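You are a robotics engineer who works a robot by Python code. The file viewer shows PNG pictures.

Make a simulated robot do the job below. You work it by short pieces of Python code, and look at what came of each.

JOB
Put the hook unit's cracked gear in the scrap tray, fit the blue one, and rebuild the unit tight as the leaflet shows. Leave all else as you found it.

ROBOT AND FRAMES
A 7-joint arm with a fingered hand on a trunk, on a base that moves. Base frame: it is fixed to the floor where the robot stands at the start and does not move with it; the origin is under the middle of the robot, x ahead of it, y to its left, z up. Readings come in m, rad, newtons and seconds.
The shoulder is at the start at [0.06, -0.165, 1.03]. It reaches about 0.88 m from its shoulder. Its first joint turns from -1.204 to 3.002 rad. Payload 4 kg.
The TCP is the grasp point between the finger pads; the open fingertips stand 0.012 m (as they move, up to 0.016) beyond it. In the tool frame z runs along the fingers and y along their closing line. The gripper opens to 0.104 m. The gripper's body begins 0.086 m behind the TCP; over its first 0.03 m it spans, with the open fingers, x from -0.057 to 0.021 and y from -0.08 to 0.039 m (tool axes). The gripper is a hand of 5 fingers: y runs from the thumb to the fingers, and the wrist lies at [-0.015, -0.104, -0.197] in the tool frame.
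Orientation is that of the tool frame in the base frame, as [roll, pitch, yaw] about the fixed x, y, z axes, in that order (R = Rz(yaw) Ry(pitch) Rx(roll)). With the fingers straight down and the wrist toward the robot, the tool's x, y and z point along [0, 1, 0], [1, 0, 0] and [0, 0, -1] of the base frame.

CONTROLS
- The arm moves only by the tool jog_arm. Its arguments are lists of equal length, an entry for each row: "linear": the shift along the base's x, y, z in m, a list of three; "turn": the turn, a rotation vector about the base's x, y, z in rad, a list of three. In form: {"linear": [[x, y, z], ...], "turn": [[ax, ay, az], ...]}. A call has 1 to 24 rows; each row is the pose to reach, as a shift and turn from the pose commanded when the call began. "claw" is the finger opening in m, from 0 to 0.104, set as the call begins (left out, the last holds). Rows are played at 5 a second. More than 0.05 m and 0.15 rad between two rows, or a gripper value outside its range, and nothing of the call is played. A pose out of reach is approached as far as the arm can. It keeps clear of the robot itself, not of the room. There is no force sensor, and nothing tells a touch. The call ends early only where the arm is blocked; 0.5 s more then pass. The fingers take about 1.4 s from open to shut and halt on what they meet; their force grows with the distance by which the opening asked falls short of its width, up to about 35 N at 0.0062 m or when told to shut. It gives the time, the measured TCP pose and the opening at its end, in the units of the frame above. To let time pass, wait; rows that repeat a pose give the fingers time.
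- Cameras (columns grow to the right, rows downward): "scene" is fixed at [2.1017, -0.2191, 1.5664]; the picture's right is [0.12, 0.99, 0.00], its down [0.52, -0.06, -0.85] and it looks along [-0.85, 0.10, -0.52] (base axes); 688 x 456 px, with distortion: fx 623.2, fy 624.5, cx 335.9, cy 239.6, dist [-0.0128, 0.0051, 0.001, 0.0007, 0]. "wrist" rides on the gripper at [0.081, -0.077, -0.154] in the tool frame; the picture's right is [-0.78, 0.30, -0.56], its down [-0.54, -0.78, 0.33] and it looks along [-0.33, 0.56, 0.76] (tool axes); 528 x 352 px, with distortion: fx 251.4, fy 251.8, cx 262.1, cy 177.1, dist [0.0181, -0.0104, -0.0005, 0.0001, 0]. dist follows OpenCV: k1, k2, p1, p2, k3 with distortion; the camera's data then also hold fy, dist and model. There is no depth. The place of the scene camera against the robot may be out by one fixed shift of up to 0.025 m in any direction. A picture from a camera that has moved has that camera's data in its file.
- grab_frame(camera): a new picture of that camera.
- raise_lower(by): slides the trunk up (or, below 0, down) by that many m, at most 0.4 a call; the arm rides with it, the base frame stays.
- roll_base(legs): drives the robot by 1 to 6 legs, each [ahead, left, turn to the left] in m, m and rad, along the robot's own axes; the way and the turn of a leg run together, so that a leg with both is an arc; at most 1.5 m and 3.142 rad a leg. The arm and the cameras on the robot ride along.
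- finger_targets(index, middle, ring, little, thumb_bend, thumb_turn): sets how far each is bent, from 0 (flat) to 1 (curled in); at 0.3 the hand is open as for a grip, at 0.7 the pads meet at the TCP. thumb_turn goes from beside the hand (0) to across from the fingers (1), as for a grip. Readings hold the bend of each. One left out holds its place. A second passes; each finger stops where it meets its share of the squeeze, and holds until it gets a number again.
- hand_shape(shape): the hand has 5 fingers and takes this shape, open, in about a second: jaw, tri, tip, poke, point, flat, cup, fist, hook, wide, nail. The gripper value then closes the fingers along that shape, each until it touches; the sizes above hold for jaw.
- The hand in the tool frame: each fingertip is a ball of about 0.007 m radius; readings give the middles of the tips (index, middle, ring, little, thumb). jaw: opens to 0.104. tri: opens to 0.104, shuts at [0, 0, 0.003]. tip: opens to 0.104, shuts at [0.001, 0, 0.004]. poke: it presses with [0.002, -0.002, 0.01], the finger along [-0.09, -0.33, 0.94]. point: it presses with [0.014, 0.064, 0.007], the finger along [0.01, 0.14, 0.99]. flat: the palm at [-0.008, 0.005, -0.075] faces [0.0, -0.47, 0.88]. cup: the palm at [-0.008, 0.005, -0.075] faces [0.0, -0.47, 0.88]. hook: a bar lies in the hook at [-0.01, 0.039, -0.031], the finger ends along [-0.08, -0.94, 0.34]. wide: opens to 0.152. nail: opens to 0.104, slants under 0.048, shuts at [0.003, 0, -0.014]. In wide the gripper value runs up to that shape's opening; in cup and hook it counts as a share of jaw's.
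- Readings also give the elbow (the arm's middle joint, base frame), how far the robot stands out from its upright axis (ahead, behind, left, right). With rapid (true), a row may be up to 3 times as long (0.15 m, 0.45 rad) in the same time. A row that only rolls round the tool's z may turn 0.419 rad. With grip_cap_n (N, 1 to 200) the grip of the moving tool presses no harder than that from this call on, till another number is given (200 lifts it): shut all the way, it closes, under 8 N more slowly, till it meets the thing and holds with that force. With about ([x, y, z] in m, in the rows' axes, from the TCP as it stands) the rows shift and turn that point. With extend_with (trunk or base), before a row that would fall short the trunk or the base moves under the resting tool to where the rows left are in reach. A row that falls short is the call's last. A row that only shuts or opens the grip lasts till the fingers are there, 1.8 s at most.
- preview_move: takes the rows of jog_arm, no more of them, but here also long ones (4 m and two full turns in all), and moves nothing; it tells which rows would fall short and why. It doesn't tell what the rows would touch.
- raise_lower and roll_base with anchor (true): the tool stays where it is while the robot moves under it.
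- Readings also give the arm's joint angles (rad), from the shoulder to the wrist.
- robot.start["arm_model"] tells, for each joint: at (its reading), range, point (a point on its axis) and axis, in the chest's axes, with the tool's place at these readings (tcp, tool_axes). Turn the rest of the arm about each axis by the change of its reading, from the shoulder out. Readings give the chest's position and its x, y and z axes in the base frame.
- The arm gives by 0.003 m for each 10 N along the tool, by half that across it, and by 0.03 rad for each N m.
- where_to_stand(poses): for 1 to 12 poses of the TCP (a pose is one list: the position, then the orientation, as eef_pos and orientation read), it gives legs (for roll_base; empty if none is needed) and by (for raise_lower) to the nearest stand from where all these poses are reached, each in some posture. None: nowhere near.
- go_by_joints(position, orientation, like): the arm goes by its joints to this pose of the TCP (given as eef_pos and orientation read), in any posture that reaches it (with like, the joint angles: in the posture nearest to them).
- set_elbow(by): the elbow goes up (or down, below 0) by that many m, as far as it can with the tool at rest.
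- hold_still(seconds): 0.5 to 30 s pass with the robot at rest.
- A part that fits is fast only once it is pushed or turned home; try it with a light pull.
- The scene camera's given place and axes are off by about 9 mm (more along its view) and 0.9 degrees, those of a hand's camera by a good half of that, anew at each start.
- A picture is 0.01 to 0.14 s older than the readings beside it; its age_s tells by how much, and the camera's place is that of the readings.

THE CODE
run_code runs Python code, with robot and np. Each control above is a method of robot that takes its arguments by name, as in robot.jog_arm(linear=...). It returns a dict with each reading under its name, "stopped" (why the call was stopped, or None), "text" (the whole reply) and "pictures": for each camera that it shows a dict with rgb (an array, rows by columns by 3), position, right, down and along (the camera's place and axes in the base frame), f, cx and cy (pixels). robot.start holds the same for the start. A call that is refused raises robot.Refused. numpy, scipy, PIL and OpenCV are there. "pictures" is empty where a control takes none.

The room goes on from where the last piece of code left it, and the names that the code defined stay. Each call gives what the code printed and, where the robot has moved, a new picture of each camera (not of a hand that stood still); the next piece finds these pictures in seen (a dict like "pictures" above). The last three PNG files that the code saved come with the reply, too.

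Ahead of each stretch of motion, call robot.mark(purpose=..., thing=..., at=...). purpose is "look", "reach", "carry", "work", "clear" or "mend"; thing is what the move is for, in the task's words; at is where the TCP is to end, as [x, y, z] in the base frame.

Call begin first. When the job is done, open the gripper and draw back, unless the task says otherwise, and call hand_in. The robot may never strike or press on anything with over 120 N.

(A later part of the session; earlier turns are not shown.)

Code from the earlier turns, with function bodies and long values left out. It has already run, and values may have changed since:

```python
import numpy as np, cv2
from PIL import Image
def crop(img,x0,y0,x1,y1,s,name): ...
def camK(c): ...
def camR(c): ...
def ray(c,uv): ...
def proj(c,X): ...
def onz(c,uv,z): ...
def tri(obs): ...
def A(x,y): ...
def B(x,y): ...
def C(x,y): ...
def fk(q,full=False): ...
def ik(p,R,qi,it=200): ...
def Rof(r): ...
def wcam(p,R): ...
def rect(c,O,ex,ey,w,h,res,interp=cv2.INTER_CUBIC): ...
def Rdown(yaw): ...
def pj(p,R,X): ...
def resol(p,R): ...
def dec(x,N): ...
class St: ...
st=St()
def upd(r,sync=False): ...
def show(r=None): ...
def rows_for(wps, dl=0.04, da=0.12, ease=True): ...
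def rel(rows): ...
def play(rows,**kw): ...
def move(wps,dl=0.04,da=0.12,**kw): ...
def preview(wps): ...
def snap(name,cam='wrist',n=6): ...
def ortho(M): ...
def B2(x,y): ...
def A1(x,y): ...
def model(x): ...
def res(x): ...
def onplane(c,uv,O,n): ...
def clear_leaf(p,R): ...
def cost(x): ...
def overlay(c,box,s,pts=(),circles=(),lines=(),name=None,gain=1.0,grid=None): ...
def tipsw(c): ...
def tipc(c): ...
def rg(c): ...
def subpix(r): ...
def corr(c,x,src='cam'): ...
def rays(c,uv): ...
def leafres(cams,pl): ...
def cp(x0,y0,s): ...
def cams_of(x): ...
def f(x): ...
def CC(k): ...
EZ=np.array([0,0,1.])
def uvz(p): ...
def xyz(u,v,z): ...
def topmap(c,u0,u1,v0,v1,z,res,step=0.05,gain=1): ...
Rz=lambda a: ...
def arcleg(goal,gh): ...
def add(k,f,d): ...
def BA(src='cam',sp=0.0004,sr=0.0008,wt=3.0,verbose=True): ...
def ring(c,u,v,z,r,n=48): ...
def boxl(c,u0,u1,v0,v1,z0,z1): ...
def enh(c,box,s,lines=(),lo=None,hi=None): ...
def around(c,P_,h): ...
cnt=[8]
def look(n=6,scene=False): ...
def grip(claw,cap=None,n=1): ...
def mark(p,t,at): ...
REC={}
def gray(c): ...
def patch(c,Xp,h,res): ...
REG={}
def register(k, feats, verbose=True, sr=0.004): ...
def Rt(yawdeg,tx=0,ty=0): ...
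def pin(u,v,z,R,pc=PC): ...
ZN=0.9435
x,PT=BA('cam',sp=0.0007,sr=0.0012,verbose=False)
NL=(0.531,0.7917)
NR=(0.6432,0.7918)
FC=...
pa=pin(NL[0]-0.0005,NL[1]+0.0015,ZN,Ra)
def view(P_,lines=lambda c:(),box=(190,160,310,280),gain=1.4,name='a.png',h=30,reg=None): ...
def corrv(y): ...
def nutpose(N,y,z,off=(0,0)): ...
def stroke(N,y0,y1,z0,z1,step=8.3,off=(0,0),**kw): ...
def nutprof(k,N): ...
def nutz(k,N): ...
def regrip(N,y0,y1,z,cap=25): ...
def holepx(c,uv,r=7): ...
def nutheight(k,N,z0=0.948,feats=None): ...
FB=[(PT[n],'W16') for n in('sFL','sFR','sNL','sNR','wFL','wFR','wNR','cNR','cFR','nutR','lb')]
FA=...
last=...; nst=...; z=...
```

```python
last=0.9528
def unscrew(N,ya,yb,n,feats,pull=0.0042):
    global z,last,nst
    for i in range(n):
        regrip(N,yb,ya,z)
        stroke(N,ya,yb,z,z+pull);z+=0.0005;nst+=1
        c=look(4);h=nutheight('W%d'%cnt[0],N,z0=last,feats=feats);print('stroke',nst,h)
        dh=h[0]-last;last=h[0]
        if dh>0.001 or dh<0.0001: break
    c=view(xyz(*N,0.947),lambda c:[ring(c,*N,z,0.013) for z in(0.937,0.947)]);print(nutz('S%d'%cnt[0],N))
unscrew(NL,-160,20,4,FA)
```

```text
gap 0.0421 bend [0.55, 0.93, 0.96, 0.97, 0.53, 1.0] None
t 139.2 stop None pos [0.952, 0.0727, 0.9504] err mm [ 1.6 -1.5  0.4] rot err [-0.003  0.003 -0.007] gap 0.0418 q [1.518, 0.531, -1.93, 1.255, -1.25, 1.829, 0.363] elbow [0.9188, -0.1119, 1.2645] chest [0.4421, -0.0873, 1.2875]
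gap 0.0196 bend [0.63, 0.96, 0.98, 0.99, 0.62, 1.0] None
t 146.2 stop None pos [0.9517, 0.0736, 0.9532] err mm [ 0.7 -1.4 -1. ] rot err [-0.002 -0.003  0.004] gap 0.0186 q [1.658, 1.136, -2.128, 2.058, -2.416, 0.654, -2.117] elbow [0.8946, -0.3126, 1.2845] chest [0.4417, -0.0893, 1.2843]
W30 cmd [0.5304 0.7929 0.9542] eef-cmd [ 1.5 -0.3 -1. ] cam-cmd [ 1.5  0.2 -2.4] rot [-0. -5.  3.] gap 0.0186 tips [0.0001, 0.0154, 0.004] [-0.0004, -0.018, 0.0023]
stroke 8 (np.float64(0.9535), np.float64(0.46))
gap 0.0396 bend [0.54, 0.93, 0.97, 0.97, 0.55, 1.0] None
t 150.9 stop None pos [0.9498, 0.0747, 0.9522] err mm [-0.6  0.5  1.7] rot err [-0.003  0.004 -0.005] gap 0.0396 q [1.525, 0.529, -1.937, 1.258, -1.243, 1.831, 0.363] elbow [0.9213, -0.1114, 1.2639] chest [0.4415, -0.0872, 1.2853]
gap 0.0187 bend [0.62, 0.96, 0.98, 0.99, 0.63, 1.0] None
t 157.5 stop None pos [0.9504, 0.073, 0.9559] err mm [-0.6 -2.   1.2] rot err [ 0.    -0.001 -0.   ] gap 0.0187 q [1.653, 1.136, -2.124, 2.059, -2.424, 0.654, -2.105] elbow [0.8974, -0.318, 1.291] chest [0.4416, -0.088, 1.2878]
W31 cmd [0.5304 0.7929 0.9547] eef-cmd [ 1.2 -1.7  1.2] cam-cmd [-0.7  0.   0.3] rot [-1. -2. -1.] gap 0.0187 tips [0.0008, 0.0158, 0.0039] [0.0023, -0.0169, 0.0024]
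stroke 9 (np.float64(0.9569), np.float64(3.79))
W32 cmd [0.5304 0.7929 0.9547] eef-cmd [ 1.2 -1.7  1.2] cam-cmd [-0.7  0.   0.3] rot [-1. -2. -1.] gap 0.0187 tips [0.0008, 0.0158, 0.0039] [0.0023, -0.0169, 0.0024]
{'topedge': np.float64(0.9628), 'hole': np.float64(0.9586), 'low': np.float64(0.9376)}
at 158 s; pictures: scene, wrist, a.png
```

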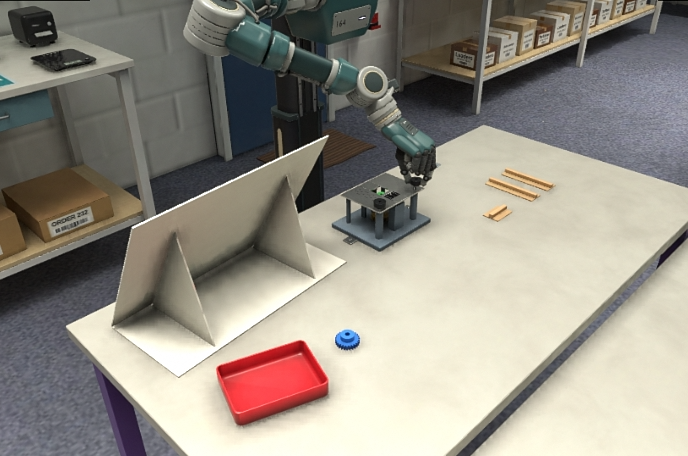

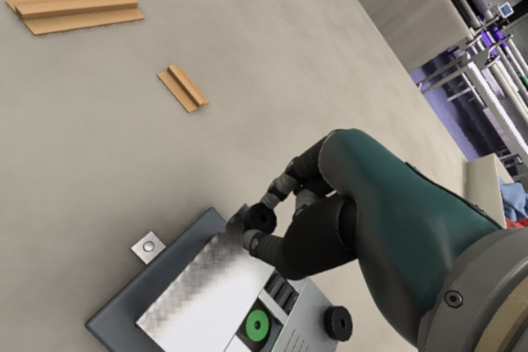

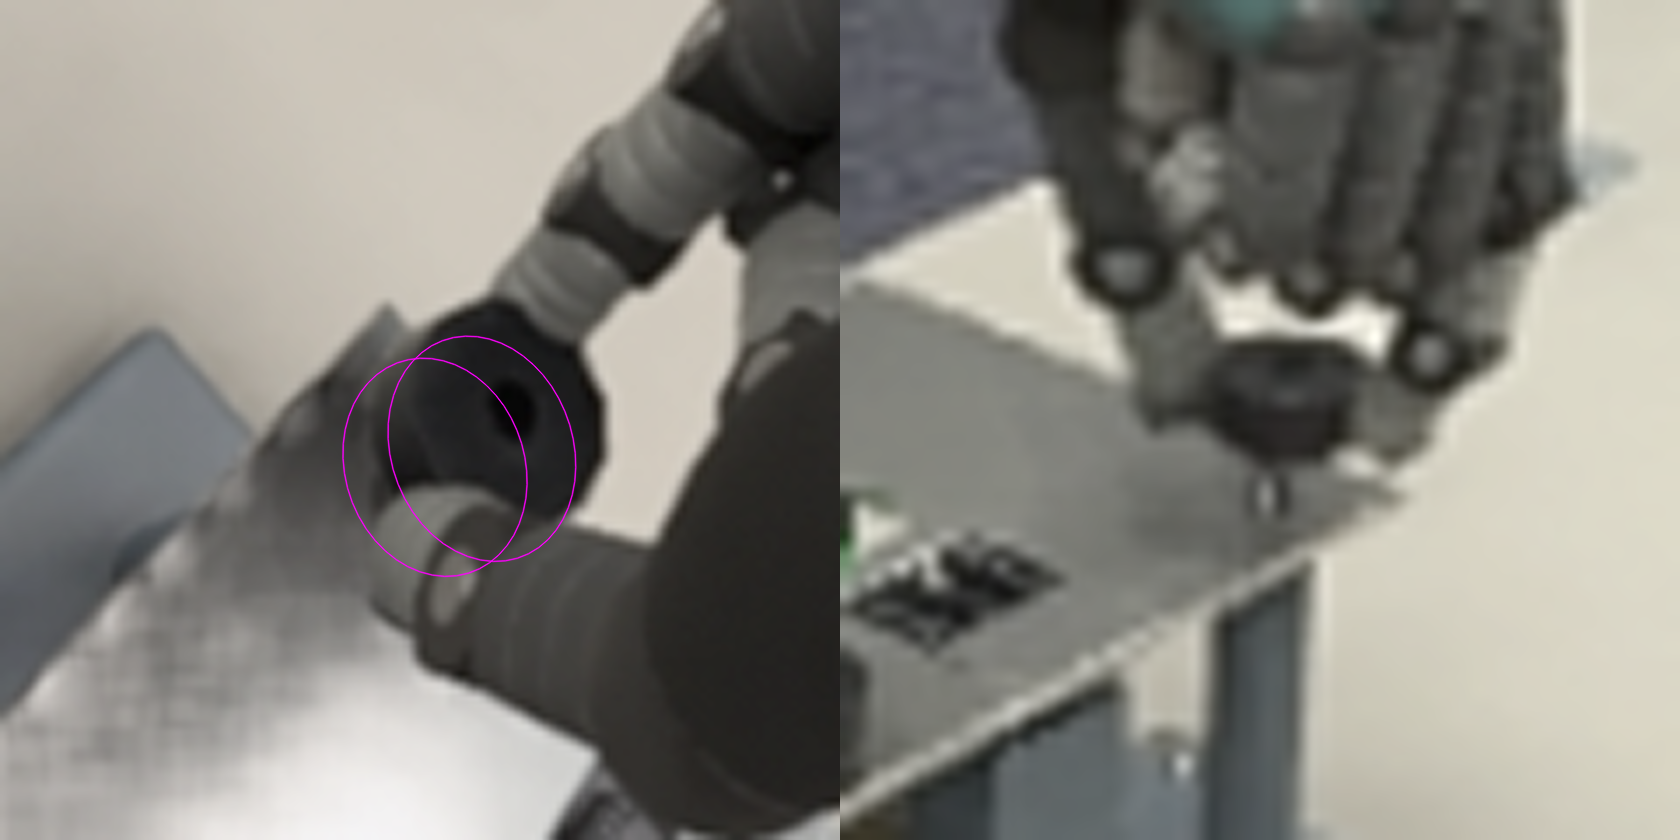

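```python
c=REG['W31'];s=CC('S32')
uvw=holepx(c,holepx(c,cp(190,160,7)(512,408)))
bx=around(s,xyz(*NL,0.947),30)
overlay(s,(400,165,430,195),30,grid=5,gain=1.8,name='a.png',lines=[ring(s,*NL,0.9335,0.0025),ring(s,*NL,0.9385,0.0025)])
for zt in(0.955,0.956,0.957,0.958):
    Xn=onz(c,uvw,zt);print(zt,uvz(Xn),proj(s,Xn),st.R.T@(Xn-st.p))
print(proj(s,xyz(*NL,0.9475)),holepx(CC('S8'),proj(s,xyz(*NL,0.9475))[0],3))
print(uvz(c['tcpr']-st.p))
```

```text
0.955 [0.529  0.7942 0.955 ] [[416.0224 179.9371]] [ 0.0009  0.0017 -0.0002]
0.956 [0.5286 0.7935 0.956 ] [[415.8765 179.3653]] [ 0.0014  0.0012 -0.0012]
0.957 [0.5283 0.7928 0.957 ] [[415.7307 178.7935]] [ 0.002   0.0006 -0.0022]
0.958 [0.528  0.7921 0.958 ] [[415.5849 178.2219]] [ 0.0025  0.0001 -0.0033]
[[414.3045 182.9894]] [414.1049 183.6079]
[ 0.0001  0.0022 -0.0001]
at 158 s; pictures: a.png
```

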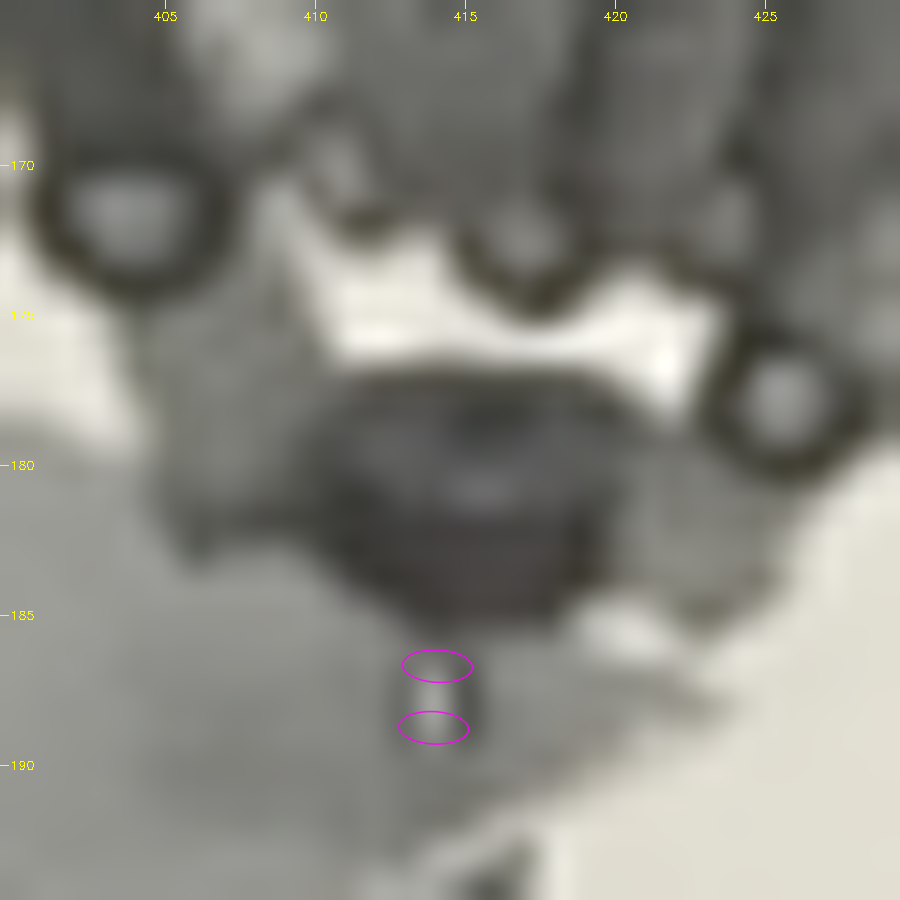

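```python
REC['nutL']=dict(p=st.p.copy(),R=st.R.copy(),pic=31)
R_=Rt(0,-2);spot=xyz(0.35,0.645,0.8622)
mark('carry','left thumb nut',spot)
wp=[(st.p+0.02*EZ,st.R),(xyz(0.46,0.735,0.975),Rt(12,-2)),(xyz(0.37,0.66,0.915),Rt(3,-2)),(spot+0.012*EZ,R_)]
rr=preview(wp+[(spot,R_)])
if 'every row' in rr['text']:
    move(wp);move([(spot,R_)],dl=0.005)
    c=look(scene=True);REC['nutL'].update(spot=st.p.copy(),Rs=st.R.copy(),pic_spot=cnt[0])
    a=overlay(c,(190,160,310,280),7,gain=1.4)
    mark('clear','left thumb nut',st.p+0.04*EZ)
    grip(0.042)
    c=look(scene=True);REC['nutL']['pic_rel']=cnt[0]
    Image.fromarray(np.hstack([a,overlay(c,(190,160,310,280),7,gain=1.4)])).save('a.png')
```

```text
every row is in reach
fingertips at the last pose, as now bent (base frame): [[0.736, 0.134, 0.86], [0.724, 0.115, 0.921], [0.733, 0.1, 0.929], [0.739, 0.09, 0.933], [0.709, 0.115, 0.859]]
t 159.9 stop None pos [0.724, 0.1249, 0.8748] err mm [ 0.9 -0.   0.6] rot err [-0.002 -0.    -0.003] gap 0.0186 q [1.312, 0.449, -2.187, 2.276, -2.855, 1.571, -0.997] elbow [0.9076, -0.0957, 1.1923] chest [0.4404, -0.0881, 1.2842]
t 161.1 stop None pos [0.7239, 0.1244, 0.8635] err mm [ 0.8 -0.5  1.3] rot err [ 0.001  0.001 -0.   ] gap 0.0186 q [1.349, 0.4, -2.267, 2.248, -2.859, 1.534, -0.916] elbow [0.903, -0.0776, 1.2018] chest [0.4405, -0.0864, 1.2855]
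W33 cmd [0.35   0.645  0.8622] eef-cmd [0.9 0.3 1.3] cam-cmd [ 0.  -0.2  1.3] rot [-1.  2.  0.] gap 0.0186 tips [0.0006, 0.0163, 0.0025] [-0.0002, -0.017, 0.0036]
gap 0.0426 bend [0.53, 0.93, 0.95, 0.97, 0.54, 1.0] None
W34 cmd [0.35   0.645  0.8622] eef-cmd [1.2 0.3 1.3] cam-cmd [ 0.4 -0.2  1.3] rot [-2.  1. -0.] gap 0.0426 tips [-0.0001, 0.0277, 0.0042] [0.0001, -0.0305, 0.0033]
at 163 s; pictures: scene, wrist, a.png
```

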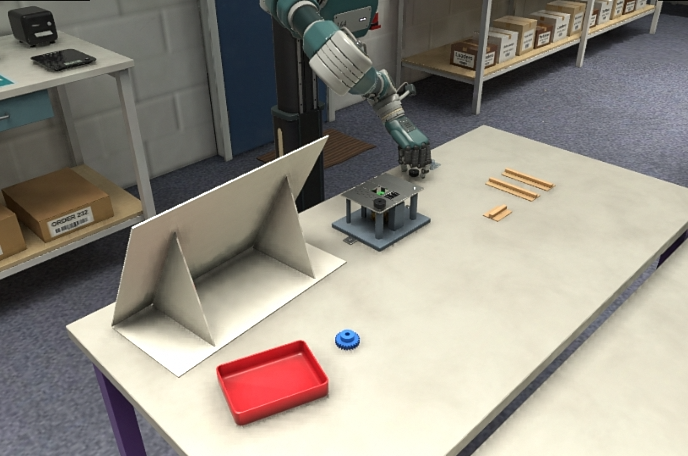

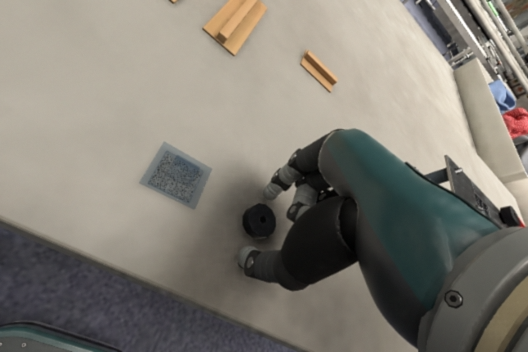

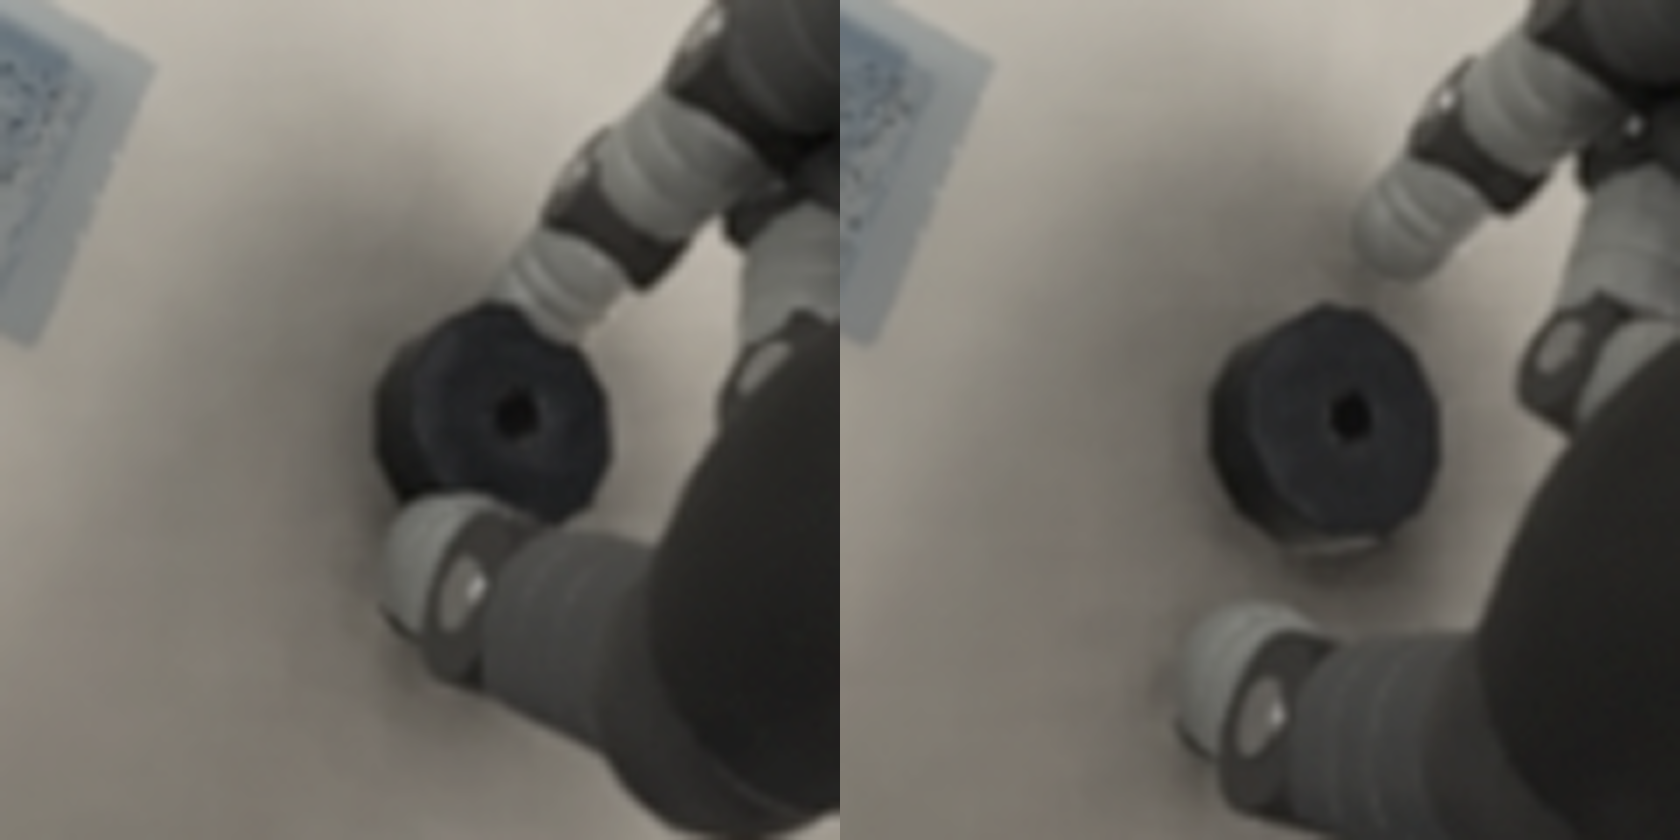

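```python
PC=np.array([0.0008,0.0003,0.003])
def nutpose(N,y,z,off=(0,0)):
    R=Rt(y,-2);return pin(N[0]+off[0],N[1]+off[1],z,R,PC),R
pa,Ra=nutpose(NR,-170,ZN+0.0003)
mark('reach','right thumb nut',pa)
wp=[(st.p+0.035*EZ,Rt(-5,-2)),(xyz(0.41,0.69,0.97),Rt(-40,-2)),(xyz(0.52,0.76,1.0),Rt(-100,-2)),(xyz(0.62,0.785,0.99),Rt(-155,-2)),(pa+0.028*EZ,Ra)]
rr=preview(wp+[(pa,Ra)])
if 'every row' in rr['text']:
    move(wp,da=0.14,claw=0.044)
    c=view(pa,lambda c:[ring(c,*NR,z,0.013) for z in(0.938,0.948)],reg=FB)
```

```text
every row is in reach
fingertips at the last pose, as now bent (base frame): [[1.001, -0.035, 0.945], [1.017, -0.004, 0.995], [1.007, 0.009, 1.003], [1.0, 0.018, 1.009], [1.04, 0.008, 0.943]]
t 167.9 stop None pos [1.0213, -0.0139, 0.9753] err mm [ 1.6 -0.5  0.5] rot err [-0.001 -0.002 -0.003] gap 0.0436 q [1.606, 0.721, -2.018, 1.197, -1.213, 1.847, 0.258] elbow [0.9291, -0.1753, 1.2876] chest [0.4417, -0.0875, 1.2863]
W35 cmd [0.6423 0.7921 0.9748] eef-cmd [1.3 1.  0.5] cam-cmd [-1.3 -0.6 -0.8] rot [-1. -2. -4.] gap 0.0436 tips [0.0007, 0.0287, 0.0045] [0.0001, -0.0305, 0.0033]
W35 n 5 rms 0.57 tcp [0.6413 0.7919 0.9758] -cmd [-1.1 -0.1  1. ]
at 168 s; pictures: scene, wrist, a.png
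```

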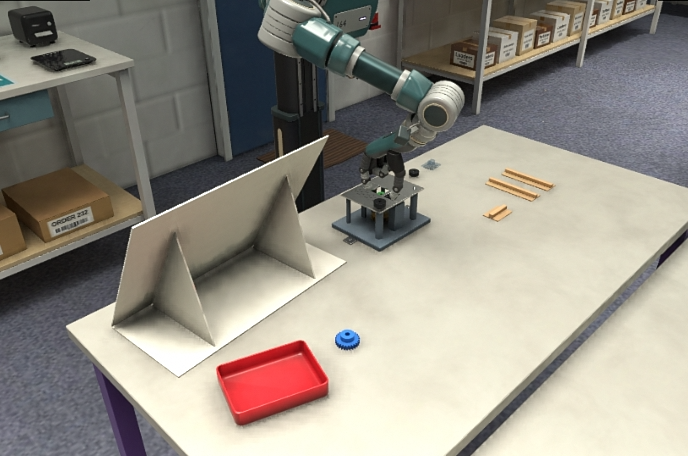

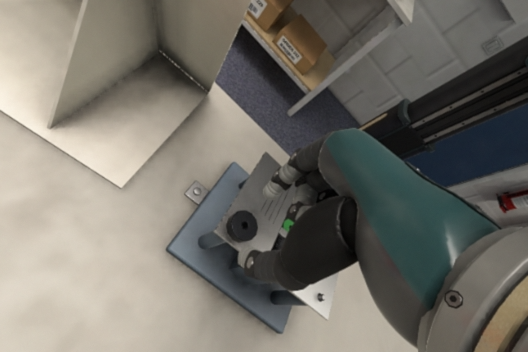

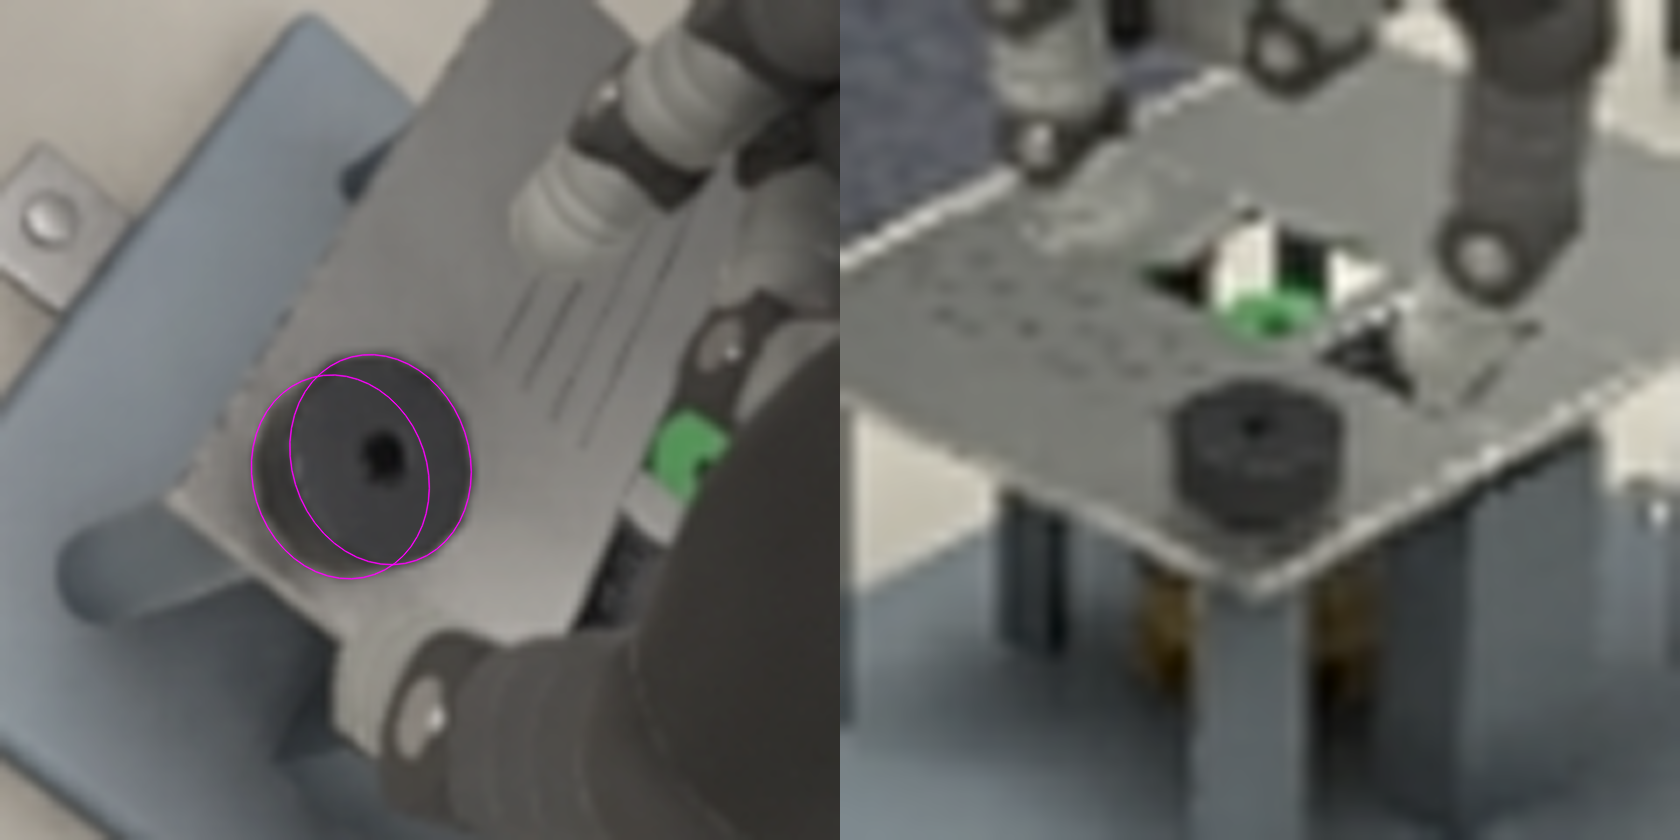

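```python
move([(pa,Ra)],dl=0.012)
grip(0.0,25)
c=look(4);kR0=cnt[0];register('W%d'%cnt[0],FB)
mark('work','right thumb nut',nutpose(NR,10,ZN)[0])
z=ZN+0.0003
stroke(NR,-170,10,z,z+0.002);z+=0.0005;nst=1
c=view(pa,lambda c:[ring(c,*NR,z,0.013) for z in(0.938,0.948)]);kR1=cnt[0]
print(nutz('S35',NR),nutz('S%d'%cnt[0],NR))
```

```text
t 168.9 stop None pos [1.0203, -0.0142, 0.9485] err mm [ 0.6 -0.8  1.7] rot err [-0.003  0.    -0.001] gap 0.0436 q [1.552, 0.702, -2.019, 1.162, -1.23, 1.805, 0.239] elbow [0.9281, -0.1701, 1.2706] chest [0.4417, -0.0875, 1.2862]
gap 0.0169 bend [0.62, 0.97, 0.99, 1.0, 0.63, 1.0] None
W36 cmd [0.6423 0.7921 0.9468] eef-cmd [ 1.  -0.3  1.8] cam-cmd [-1.5 -1.9 -0.1] rot [-0. -3.  1.] gap 0.0169 tips [0.0002, 0.017, 0.0038] [-0.0003, -0.0164, 0.0031]
W36 n 3 rms 0.08 tcp [0.6415 0.7903 0.9474] -cmd [-0.9 -1.8  0.6]
t 175.8 stop None pos [1.0213, -0.0165, 0.9492] err mm [ 0.9 -1.4  0.4] rot err [0.004 0.    0.   ] gap 0.0169 q [1.754, 1.353, -2.225, 1.97, -2.297, 0.562, -2.274] elbow [0.8636, -0.3808, 1.287] chest [0.4432, -0.0902, 1.2829]
W37 cmd [0.6441 0.7915 0.9488] eef-cmd [ 1.7 -0.1  0.4] cam-cmd [ 0.8 -0.1 -1.1] rot [ 3.  4. -1.] gap 0.0169 tips [0.0002, 0.017, 0.0038] [-0.0011, -0.0177, 0.0031]
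{'topedge': np.float64(0.9566), 'hole': np.float64(0.948), 'low': np.float64(0.925)} {'topedge': np.float64(0.9566), 'hole': np.float64(0.9486), 'low': np.float64(0.925)}
at 176 s; pictures: scene, wrist, a.png
```

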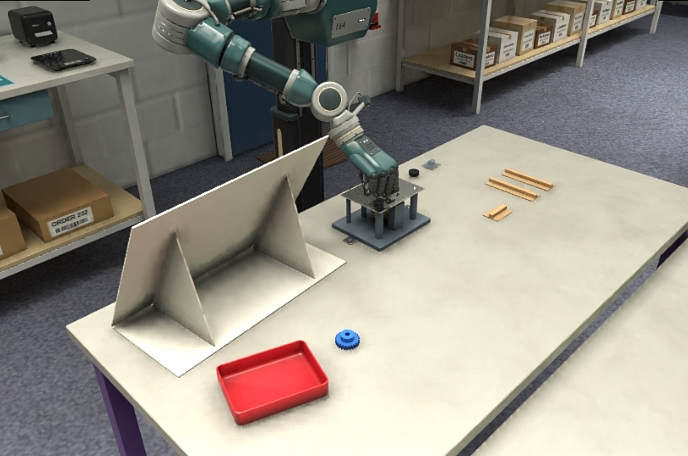

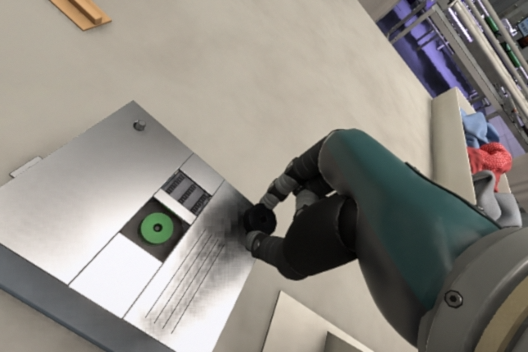

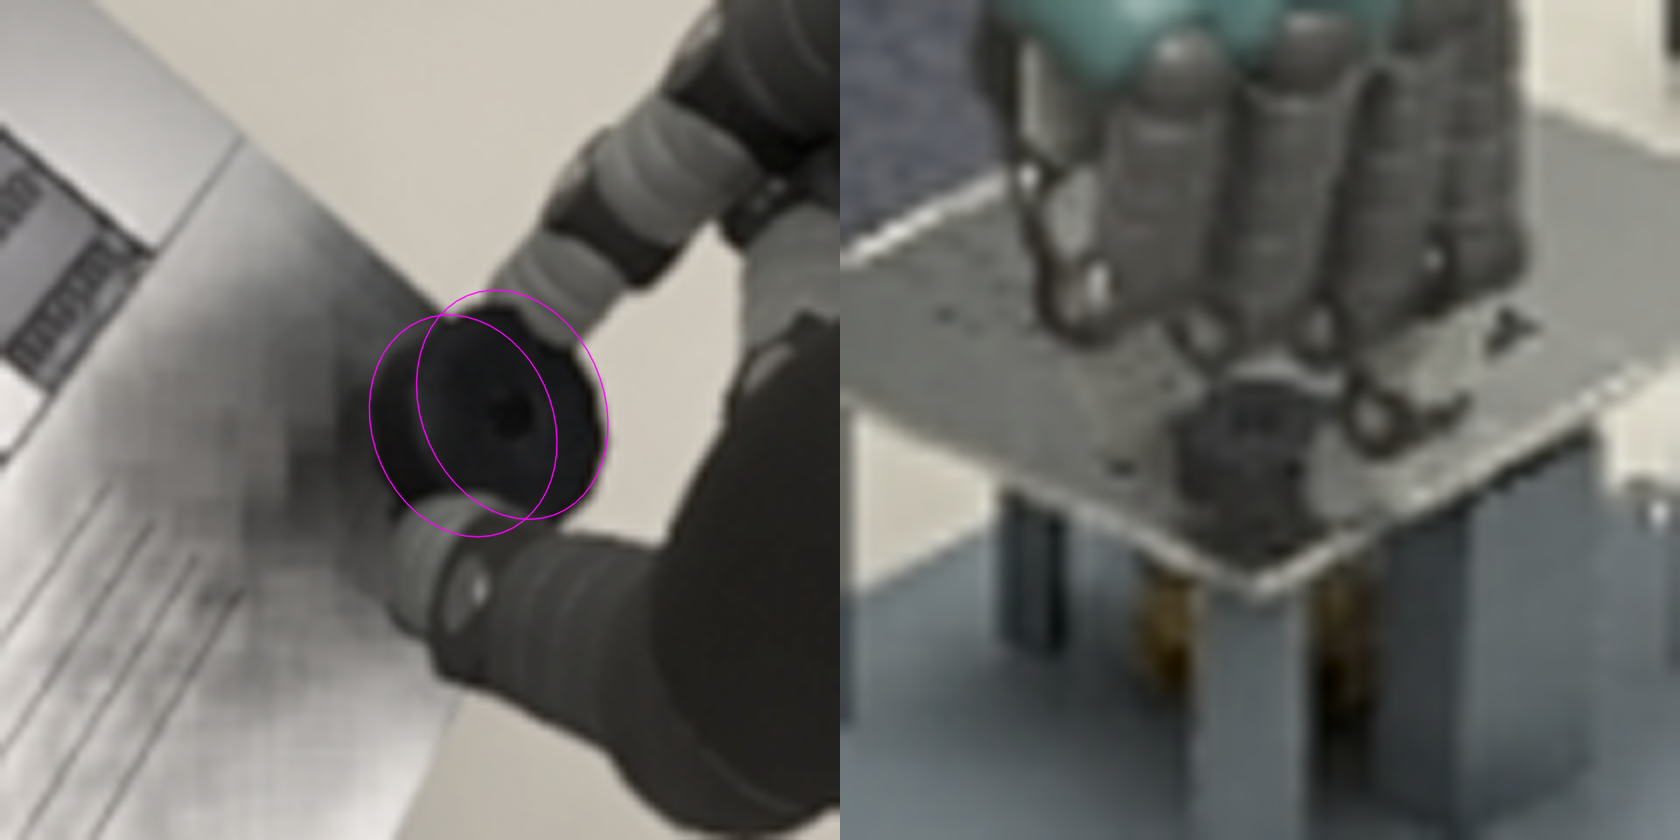

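```python
kr='W%d'%kR1
FR_=[(PT[n],kr) for n in('cFL','cNL','tF','wFL','wNL','wFR','wNR','sFL','sFR','sNR','lb')]+[(xyz(0.5872,0.7453,0.9247),kr),(xyz(*NL,0.9335),kr)]
register(kr,[(PT[n],'W8') for n in('cFL','wFL','wNL','sFL','sFR','lb','tF')]+[(PT[n],'W16') for n in('wFR','wNR','sNR')])
REGr=REG[kr]
def nutheight(k,N,z0=0.948,feats=None):
    c=register(k,feats,verbose=False) if feats else REG[k];uv=holepx(c,proj(c,xyz(*N,z0))[0]);uv=holepx(c,uv)
    zs=np.arange(0.94,0.97,0.0001);d=np.linalg.norm(proj(c,[xyz(*N,z) for z in zs])-uv,axis=1);return round(zs[d.argmin()],4),round(d.min(),2)
last=nutheight(kr,NR)[0];print(nutheight(kr,NR))
unscrew(NR,-170,10,6,FR_,pull=0.0032)
```

```text
W37 n 8 rms 0.51 tcp [0.6439 0.7932 0.9487] -cmd [-0.1  1.7 -0.1]
(np.float64(0.949), np.float64(0.7))
gap 0.0417 bend [0.54, 0.93, 0.96, 0.97, 0.53, 1.0] None
t 180.6 stop None pos [1.0194, -0.0146, 0.9491] err mm [-0.3 -1.2  1.8] rot err [-0.002  0.005 -0.007] gap 0.0418 q [1.487, 0.726, -1.876, 1.162, -1.309, 1.876, 0.262] elbow [0.9257, -0.1765, 1.2562] chest [0.4427, -0.0871, 1.2815]
gap 0.0195 bend [0.62, 0.97, 0.99, 1.0, 0.63, 1.0] None
t 187.8 stop None pos [1.0218, -0.0173, 0.9484] err mm [ 1.4 -2.2 -2.1] rot err [-0.005 -0.004  0.001] gap 0.0189 q [1.752, 1.349, -2.222, 1.972, -2.304, 0.574, -2.271] elbow [0.8621, -0.379, 1.2897] chest [0.4423, -0.0905, 1.2826]
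W38 cmd [0.6441 0.7915 0.9505] eef-cmd [ 2.6 -0.2 -2.1] cam-cmd [ 2.5  0.1 -3.3] rot [ 1. -6.  1.] gap 0.0189 tips [0.0012, 0.017, 0.0041] [0.0017, -0.0157, 0.0031]
stroke 2 (np.float64(0.9501), np.float64(1.51))
W39 cmd [0.6441 0.7915 0.9505] eef-cmd [ 2.6 -0.2 -2.1] cam-cmd [ 2.5  0.1 -3.3] rot [ 1. -6.  1.] gap 0.0189 tips [0.0012, 0.017, 0.0041] [0.0017, -0.0157, 0.0031]
{'topedge': np.float64(0.9568), 'hole': np.float64(0.95), 'low': np.float64(0.925)}
at 188 s; pictures: scene, wrist, a.png
```

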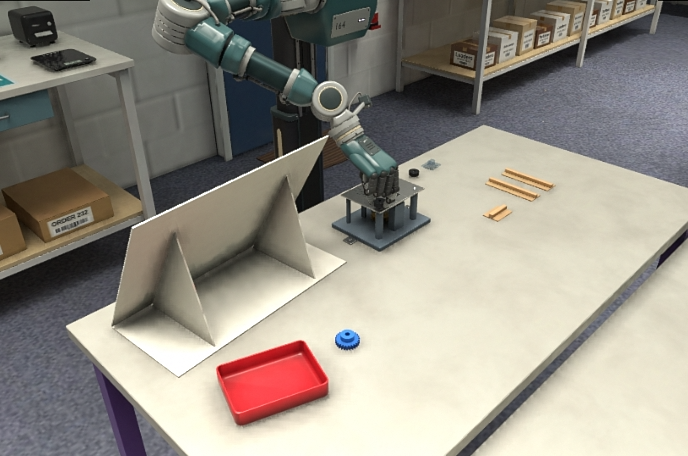

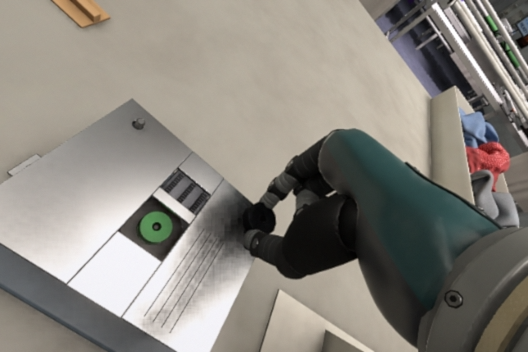

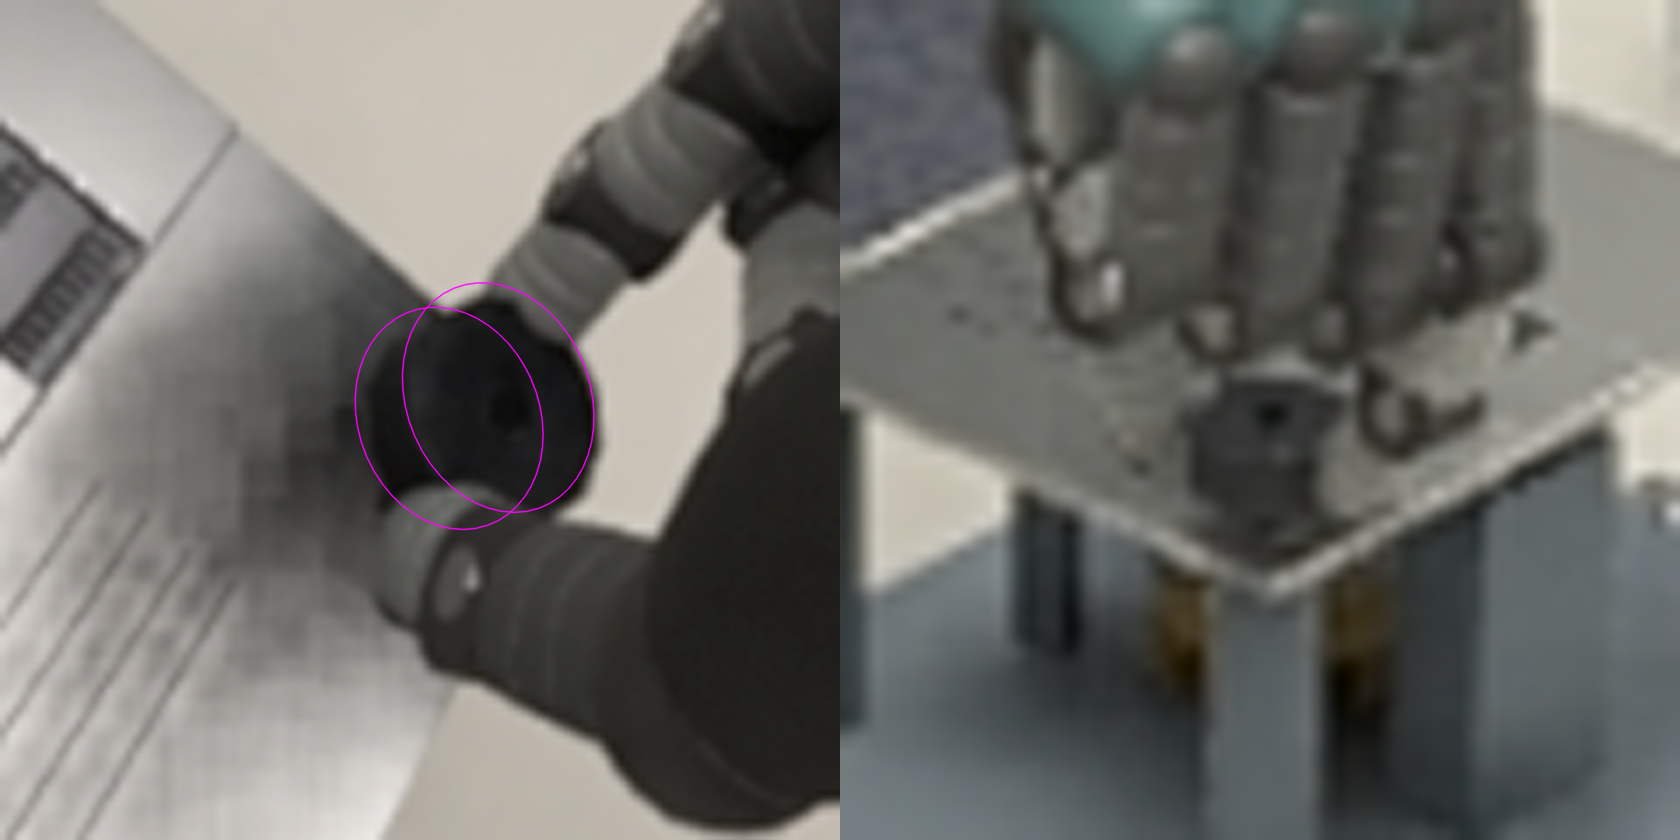

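```python
def unscrew(N,ya,yb,n,feats,pull=0.004):
    global z,last,nst
    for i in range(n):
        regrip(N,yb,ya,z)
        stroke(N,ya,yb,z,z+pull);z+=0.0005;nst+=1
        c=look(6);k='W%d'%cnt[0];h=nutheight(k,N,z0=last,feats=feats)
        lag=(REG[k]['tcpr']-st.p)[2];print('stroke',nst,h,'lag',round(lag*1e3,1))
        dh=h[0]-(0.9487+0.0005*nst);last=0.9487+0.0005*nst
        if dh>0.002 or lag>-0.0006: break
    c=view(xyz(*N,0.947),lambda c:[ring(c,*N,z,0.013) for z in(0.938,0.948)]);print(nutz('S%d'%cnt[0],N))
unscrew(NR,-170,10,7,FR_)
```

```text
gap 0.0411 bend [0.54, 0.93, 0.96, 0.98, 0.54, 1.0] None
t 192.5 stop None pos [1.0203, -0.0146, 0.9498] err mm [ 0.6 -1.2  2. ] rot err [-0.003 -0.001 -0.002] gap 0.0412 q [1.48, 0.723, -1.88, 1.159, -1.316, 1.869, 0.26] elbow [0.9241, -0.1762, 1.2595] chest [0.4424, -0.0878, 1.2878]
gap 0.0198 bend [0.62, 0.96, 0.98, 0.99, 0.62, 1.0] None
t 199.4 stop None pos [1.0209, -0.0164, 0.9507] err mm [ 0.5 -1.3 -1.1] rot err [ 0.003  0.    -0.002] gap 0.0188 q [1.759, 1.356, -2.225, 1.977, -2.297, 0.571, -2.274] elbow [0.8592, -0.3816, 1.2887] chest [0.4433, -0.0895, 1.2827]
W40 cmd [0.6441 0.7915 0.9518] eef-cmd [ 1.3 -0.4 -1.1] cam-cmd [ 1.2  0.  -2.9] rot [ 2.  2. -3.] gap 0.0188 tips [0.0, 0.0172, 0.0043] [0.0002, -0.0171, 0.001]
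stroke 3 (np.float64(0.9501), np.float64(0.91)) lag -1.7
gap 0.0398 bend [0.54, 0.93, 0.96, 0.97, 0.56, 1.0] None
t 204.1 stop None pos [1.0195, -0.0142, 0.9496] err mm [-0.2 -0.8  1.3] rot err [-0.004  0.002  0.001] gap 0.0402 q [1.471, 0.721, -1.871, 1.157, -1.321, 1.869, 0.255] elbow [0.9277, -0.18, 1.2575] chest [0.4424, -0.0869, 1.2906]
gap 0.0203 bend [0.62, 0.97, 0.98, 1.0, 0.62, 1.0] None
t 210.8 stop None pos [1.0215, -0.0166, 0.9508] err mm [ 1.1 -1.5 -1.5] rot err [ 0.003 -0.004  0.   ] gap 0.0192 q [1.733, 1.358, -2.196, 1.976, -2.3, 0.578, -2.279] elbow [0.8606, -0.3811, 1.2851] chest [0.4425, -0.0894, 1.2821]
W41 cmd [0.6441 0.7915 0.9523] eef-cmd [ 1.9 -0.  -1.5] cam-cmd [ 0.7  1.6 -2.6] rot [ 5. -1. -0.] gap 0.0192 tips [0.0015, 0.0169, 0.0033] [0.0, -0.0165, 0.0032]
stroke 4 (np.float64(0.9504), np.float64(0.3)) lag -2.1
gap 0.0416 bend [0.54, 0.93, 0.96, 0.97, 0.53, 1.0] None
t 215.5 stop None pos [1.0196, -0.0137, 0.9495] err mm [-0.1 -0.3  0.7] rot err [-0.004  0.004 -0.003] gap 0.0416 q [1.487, 0.721, -1.89, 1.157, -1.307, 1.866, 0.255] elbow [0.9275, -0.1773, 1.2579] chest [0.442, -0.0869, 1.2882]
gap 0.022 bend [0.62, 0.95, 0.97, 0.98, 0.63, 1.0] None
t 222.1 stop None pos [1.0227, -0.0172, 0.9505] err mm [ 2.3 -2.1 -2.3] rot err [ 0.001 -0.005 -0.003] gap 0.0187 q [1.737, 1.356, -2.197, 1.977, -2.302, 0.583, -2.272] elbow [0.862, -0.3829, 1.284] chest [0.4426, -0.0914, 1.2818]
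W42 cmd [0.6441 0.7915 0.9528] eef-cmd [ 3.1  0.6 -2.3] cam-cmd [ 0.6  1.2 -2.9] rot [ 2. -1. -5.] gap 0.0187 tips [0.0007, 0.0174, 0.0032] [0.0011, -0.0163, 0.003]
stroke 5 (np.float64(0.9509), np.float64(0.68)) lag -2.4
gap 0.0419 bend [0.55, 0.93, 0.96, 0.97, 0.53, 1.0] None
t 226.9 stop None pos [1.0199, -0.0139, 0.9494] err mm [ 0.2 -0.5  0.1] rot err [-0.005 -0.003 -0.002] gap 0.0419 q [1.513, 0.723, -1.92, 1.173, -1.288, 1.857, 0.264] elbow [0.9253, -0.1768, 1.2584] chest [0.4426, -0.0872, 1.282]
gap 0.021 bend [0.62, 0.96, 0.98, 0.99, 0.62, 1.0] None
t 233.8 stop None pos [1.0217, -0.0164, 0.9524] err mm [ 1.3 -1.3 -0.9] rot err [ 0.001 -0.005 -0.003] gap 0.0194 q [1.73, 1.361, -2.185, 1.981, -2.295, 0.588, -2.283] elbow [0.8613, -0.3846, 1.2829] chest [0.4437, -0.0907, 1.282]
W43 cmd [0.6441 0.7915 0.9533] eef-cmd [ 1.8  0.3 -0.9] cam-cmd [ 1.8  0.5 -1.5] rot [ 3. -2. -4.] gap 0.0194 tips [0.0009, 0.0172, 0.0038] [0.0009, -0.0172, 0.0023]
stroke 6 (np.float64(0.9514), np.float64(0.27)) lag -2.0
gap 0.0403 bend [0.54, 0.94, 0.96, 0.98, 0.55, 1.0] None
t 238.5 stop None pos [1.0205, -0.0136, 0.9499] err mm [ 0.8 -0.2  0.1] rot err [-0.004  0.002 -0.005] gap 0.0403 q [1.534, 0.721, -1.95, 1.175, -1.265, 1.852, 0.26] elbow [0.9251, -0.1755, 1.2623] chest [0.4417, -0.0879, 1.2778]
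gap 0.0184 bend [0.62, 0.97, 0.99, 1.0, 0.64, 1.0] None
t 245.4 stop None pos [1.0218, -0.0171, 0.9503] err mm [ 1.4 -2.  -3.5] rot err [-0.002 -0.001  0.003] gap 0.0173 q [1.763, 1.365, -2.203, 1.983, -2.258, 0.592, -2.316] elbow [0.8578, -0.3821, 1.2811] chest [0.4421, -0.0909, 1.2767]
W44 cmd [0.6441 0.7915 0.9538] eef-cmd [ 2.5 -0.1 -3.5] cam-cmd [ 1.6  0.6 -2.4] rot [ 1. -4.  3.] gap 0.0173 tips [-0.0005, 0.0166, 0.0044] [0.0003, -0.0159, 0.0037]
stroke 7 (np.float64(0.9521), np.float64(0.52)) lag -2.3
gap 0.0419 bend [0.54, 0.93, 0.96, 0.97, 0.53, 1.0] None
t 250.2 stop None pos [1.0194, -0.0132, 0.9507] err mm [-0.3  0.2  0.4] rot err [-0.007  0.001 -0.004] gap 0.0419 q [1.517, 0.719, -1.929, 1.171, -1.281, 1.854, 0.262] elbow [0.9276, -0.1765, 1.2628] chest [0.4416, -0.0866, 1.2838]
gap 0.0185 bend [0.63, 0.96, 0.99, 1.0, 0.62, 1.0] None
t 257.1 stop None pos [1.0205, -0.0174, 0.952] err mm [ 0.1 -2.3 -2.3] rot err [-0.001 -0.006 -0.004] gap 0.0162 q [1.742, 1.361, -2.194, 1.983, -2.292, 0.59, -2.285] elbow [0.8581, -0.383, 1.2834] chest [0.4432, -0.0891, 1.2809]
W45 cmd [0.6441 0.7915 0.9543] eef-cmd [ 1.9 -1.3 -2.3] cam-cmd [ 1.8  1.5 -1.9] rot [ 5. -5. -4.] gap 0.0162 tips [0.0005, 0.0158, 0.0043] [0.0006, -0.0165, 0.003]
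stroke 8 (np.float64(0.9523), np.float64(0.25)) lag -2.0
gap 0.0398 bend [0.54, 0.93, 0.95, 0.97, 0.53, 1.0] None
t 262.1 stop None pos [1.0197, -0.0141, 0.9528] err mm [ 0.  -0.7  2. ] rot err [-0.005 -0.002  0.   ] gap 0.0398 q [1.503, 0.724, -1.909, 1.171, -1.297, 1.861, 0.262] elbow [0.9251, -0.1764, 1.2593] chest [0.442, -0.086, 1.2851]
gap 0.0155 bend [0.62, 0.96, 0.98, 0.99, 0.63, 1.0] None
t 268.6 stop None pos [1.0206, -0.0161, 0.9564] err mm [ 0.2 -1.   1.6] rot err [-0.003  0.003 -0.001] gap 0.0156 q [1.738, 1.361, -2.18, 1.977, -2.257, 0.595, -2.313] elbow [0.8585, -0.3811, 1.2856] chest [0.4407, -0.0885, 1.2815]
W46 cmd [0.6441 0.7915 0.9548] eef-cmd [ 0.9 -0.4  1.6] cam-cmd [-1.2  1.1  1.1] rot [-2.  0. -3.] gap 0.0156 tips [-0.0001, 0.0157, 0.0051] [0.0004, -0.0169, 0.0028]
stroke 9 (np.float64(0.9559), np.float64(1.7)) lag 0.7
W47 cmd [0.6441 0.7915 0.9548] eef-cmd [ 0.9 -0.4  1.6] cam-cmd [-1.2  1.1  1.1] rot [-2.  0. -3.] gap 0.0156 tips [-0.0001, 0.0157, 0.0051] [0.0004, -0.0169, 0.0028]
{'topedge': np.float64(0.9748), 'hole': np.float64(0.9694), 'low': np.float64(0.939)}
at 269 s; pictures: scene, wrist, a.png
```

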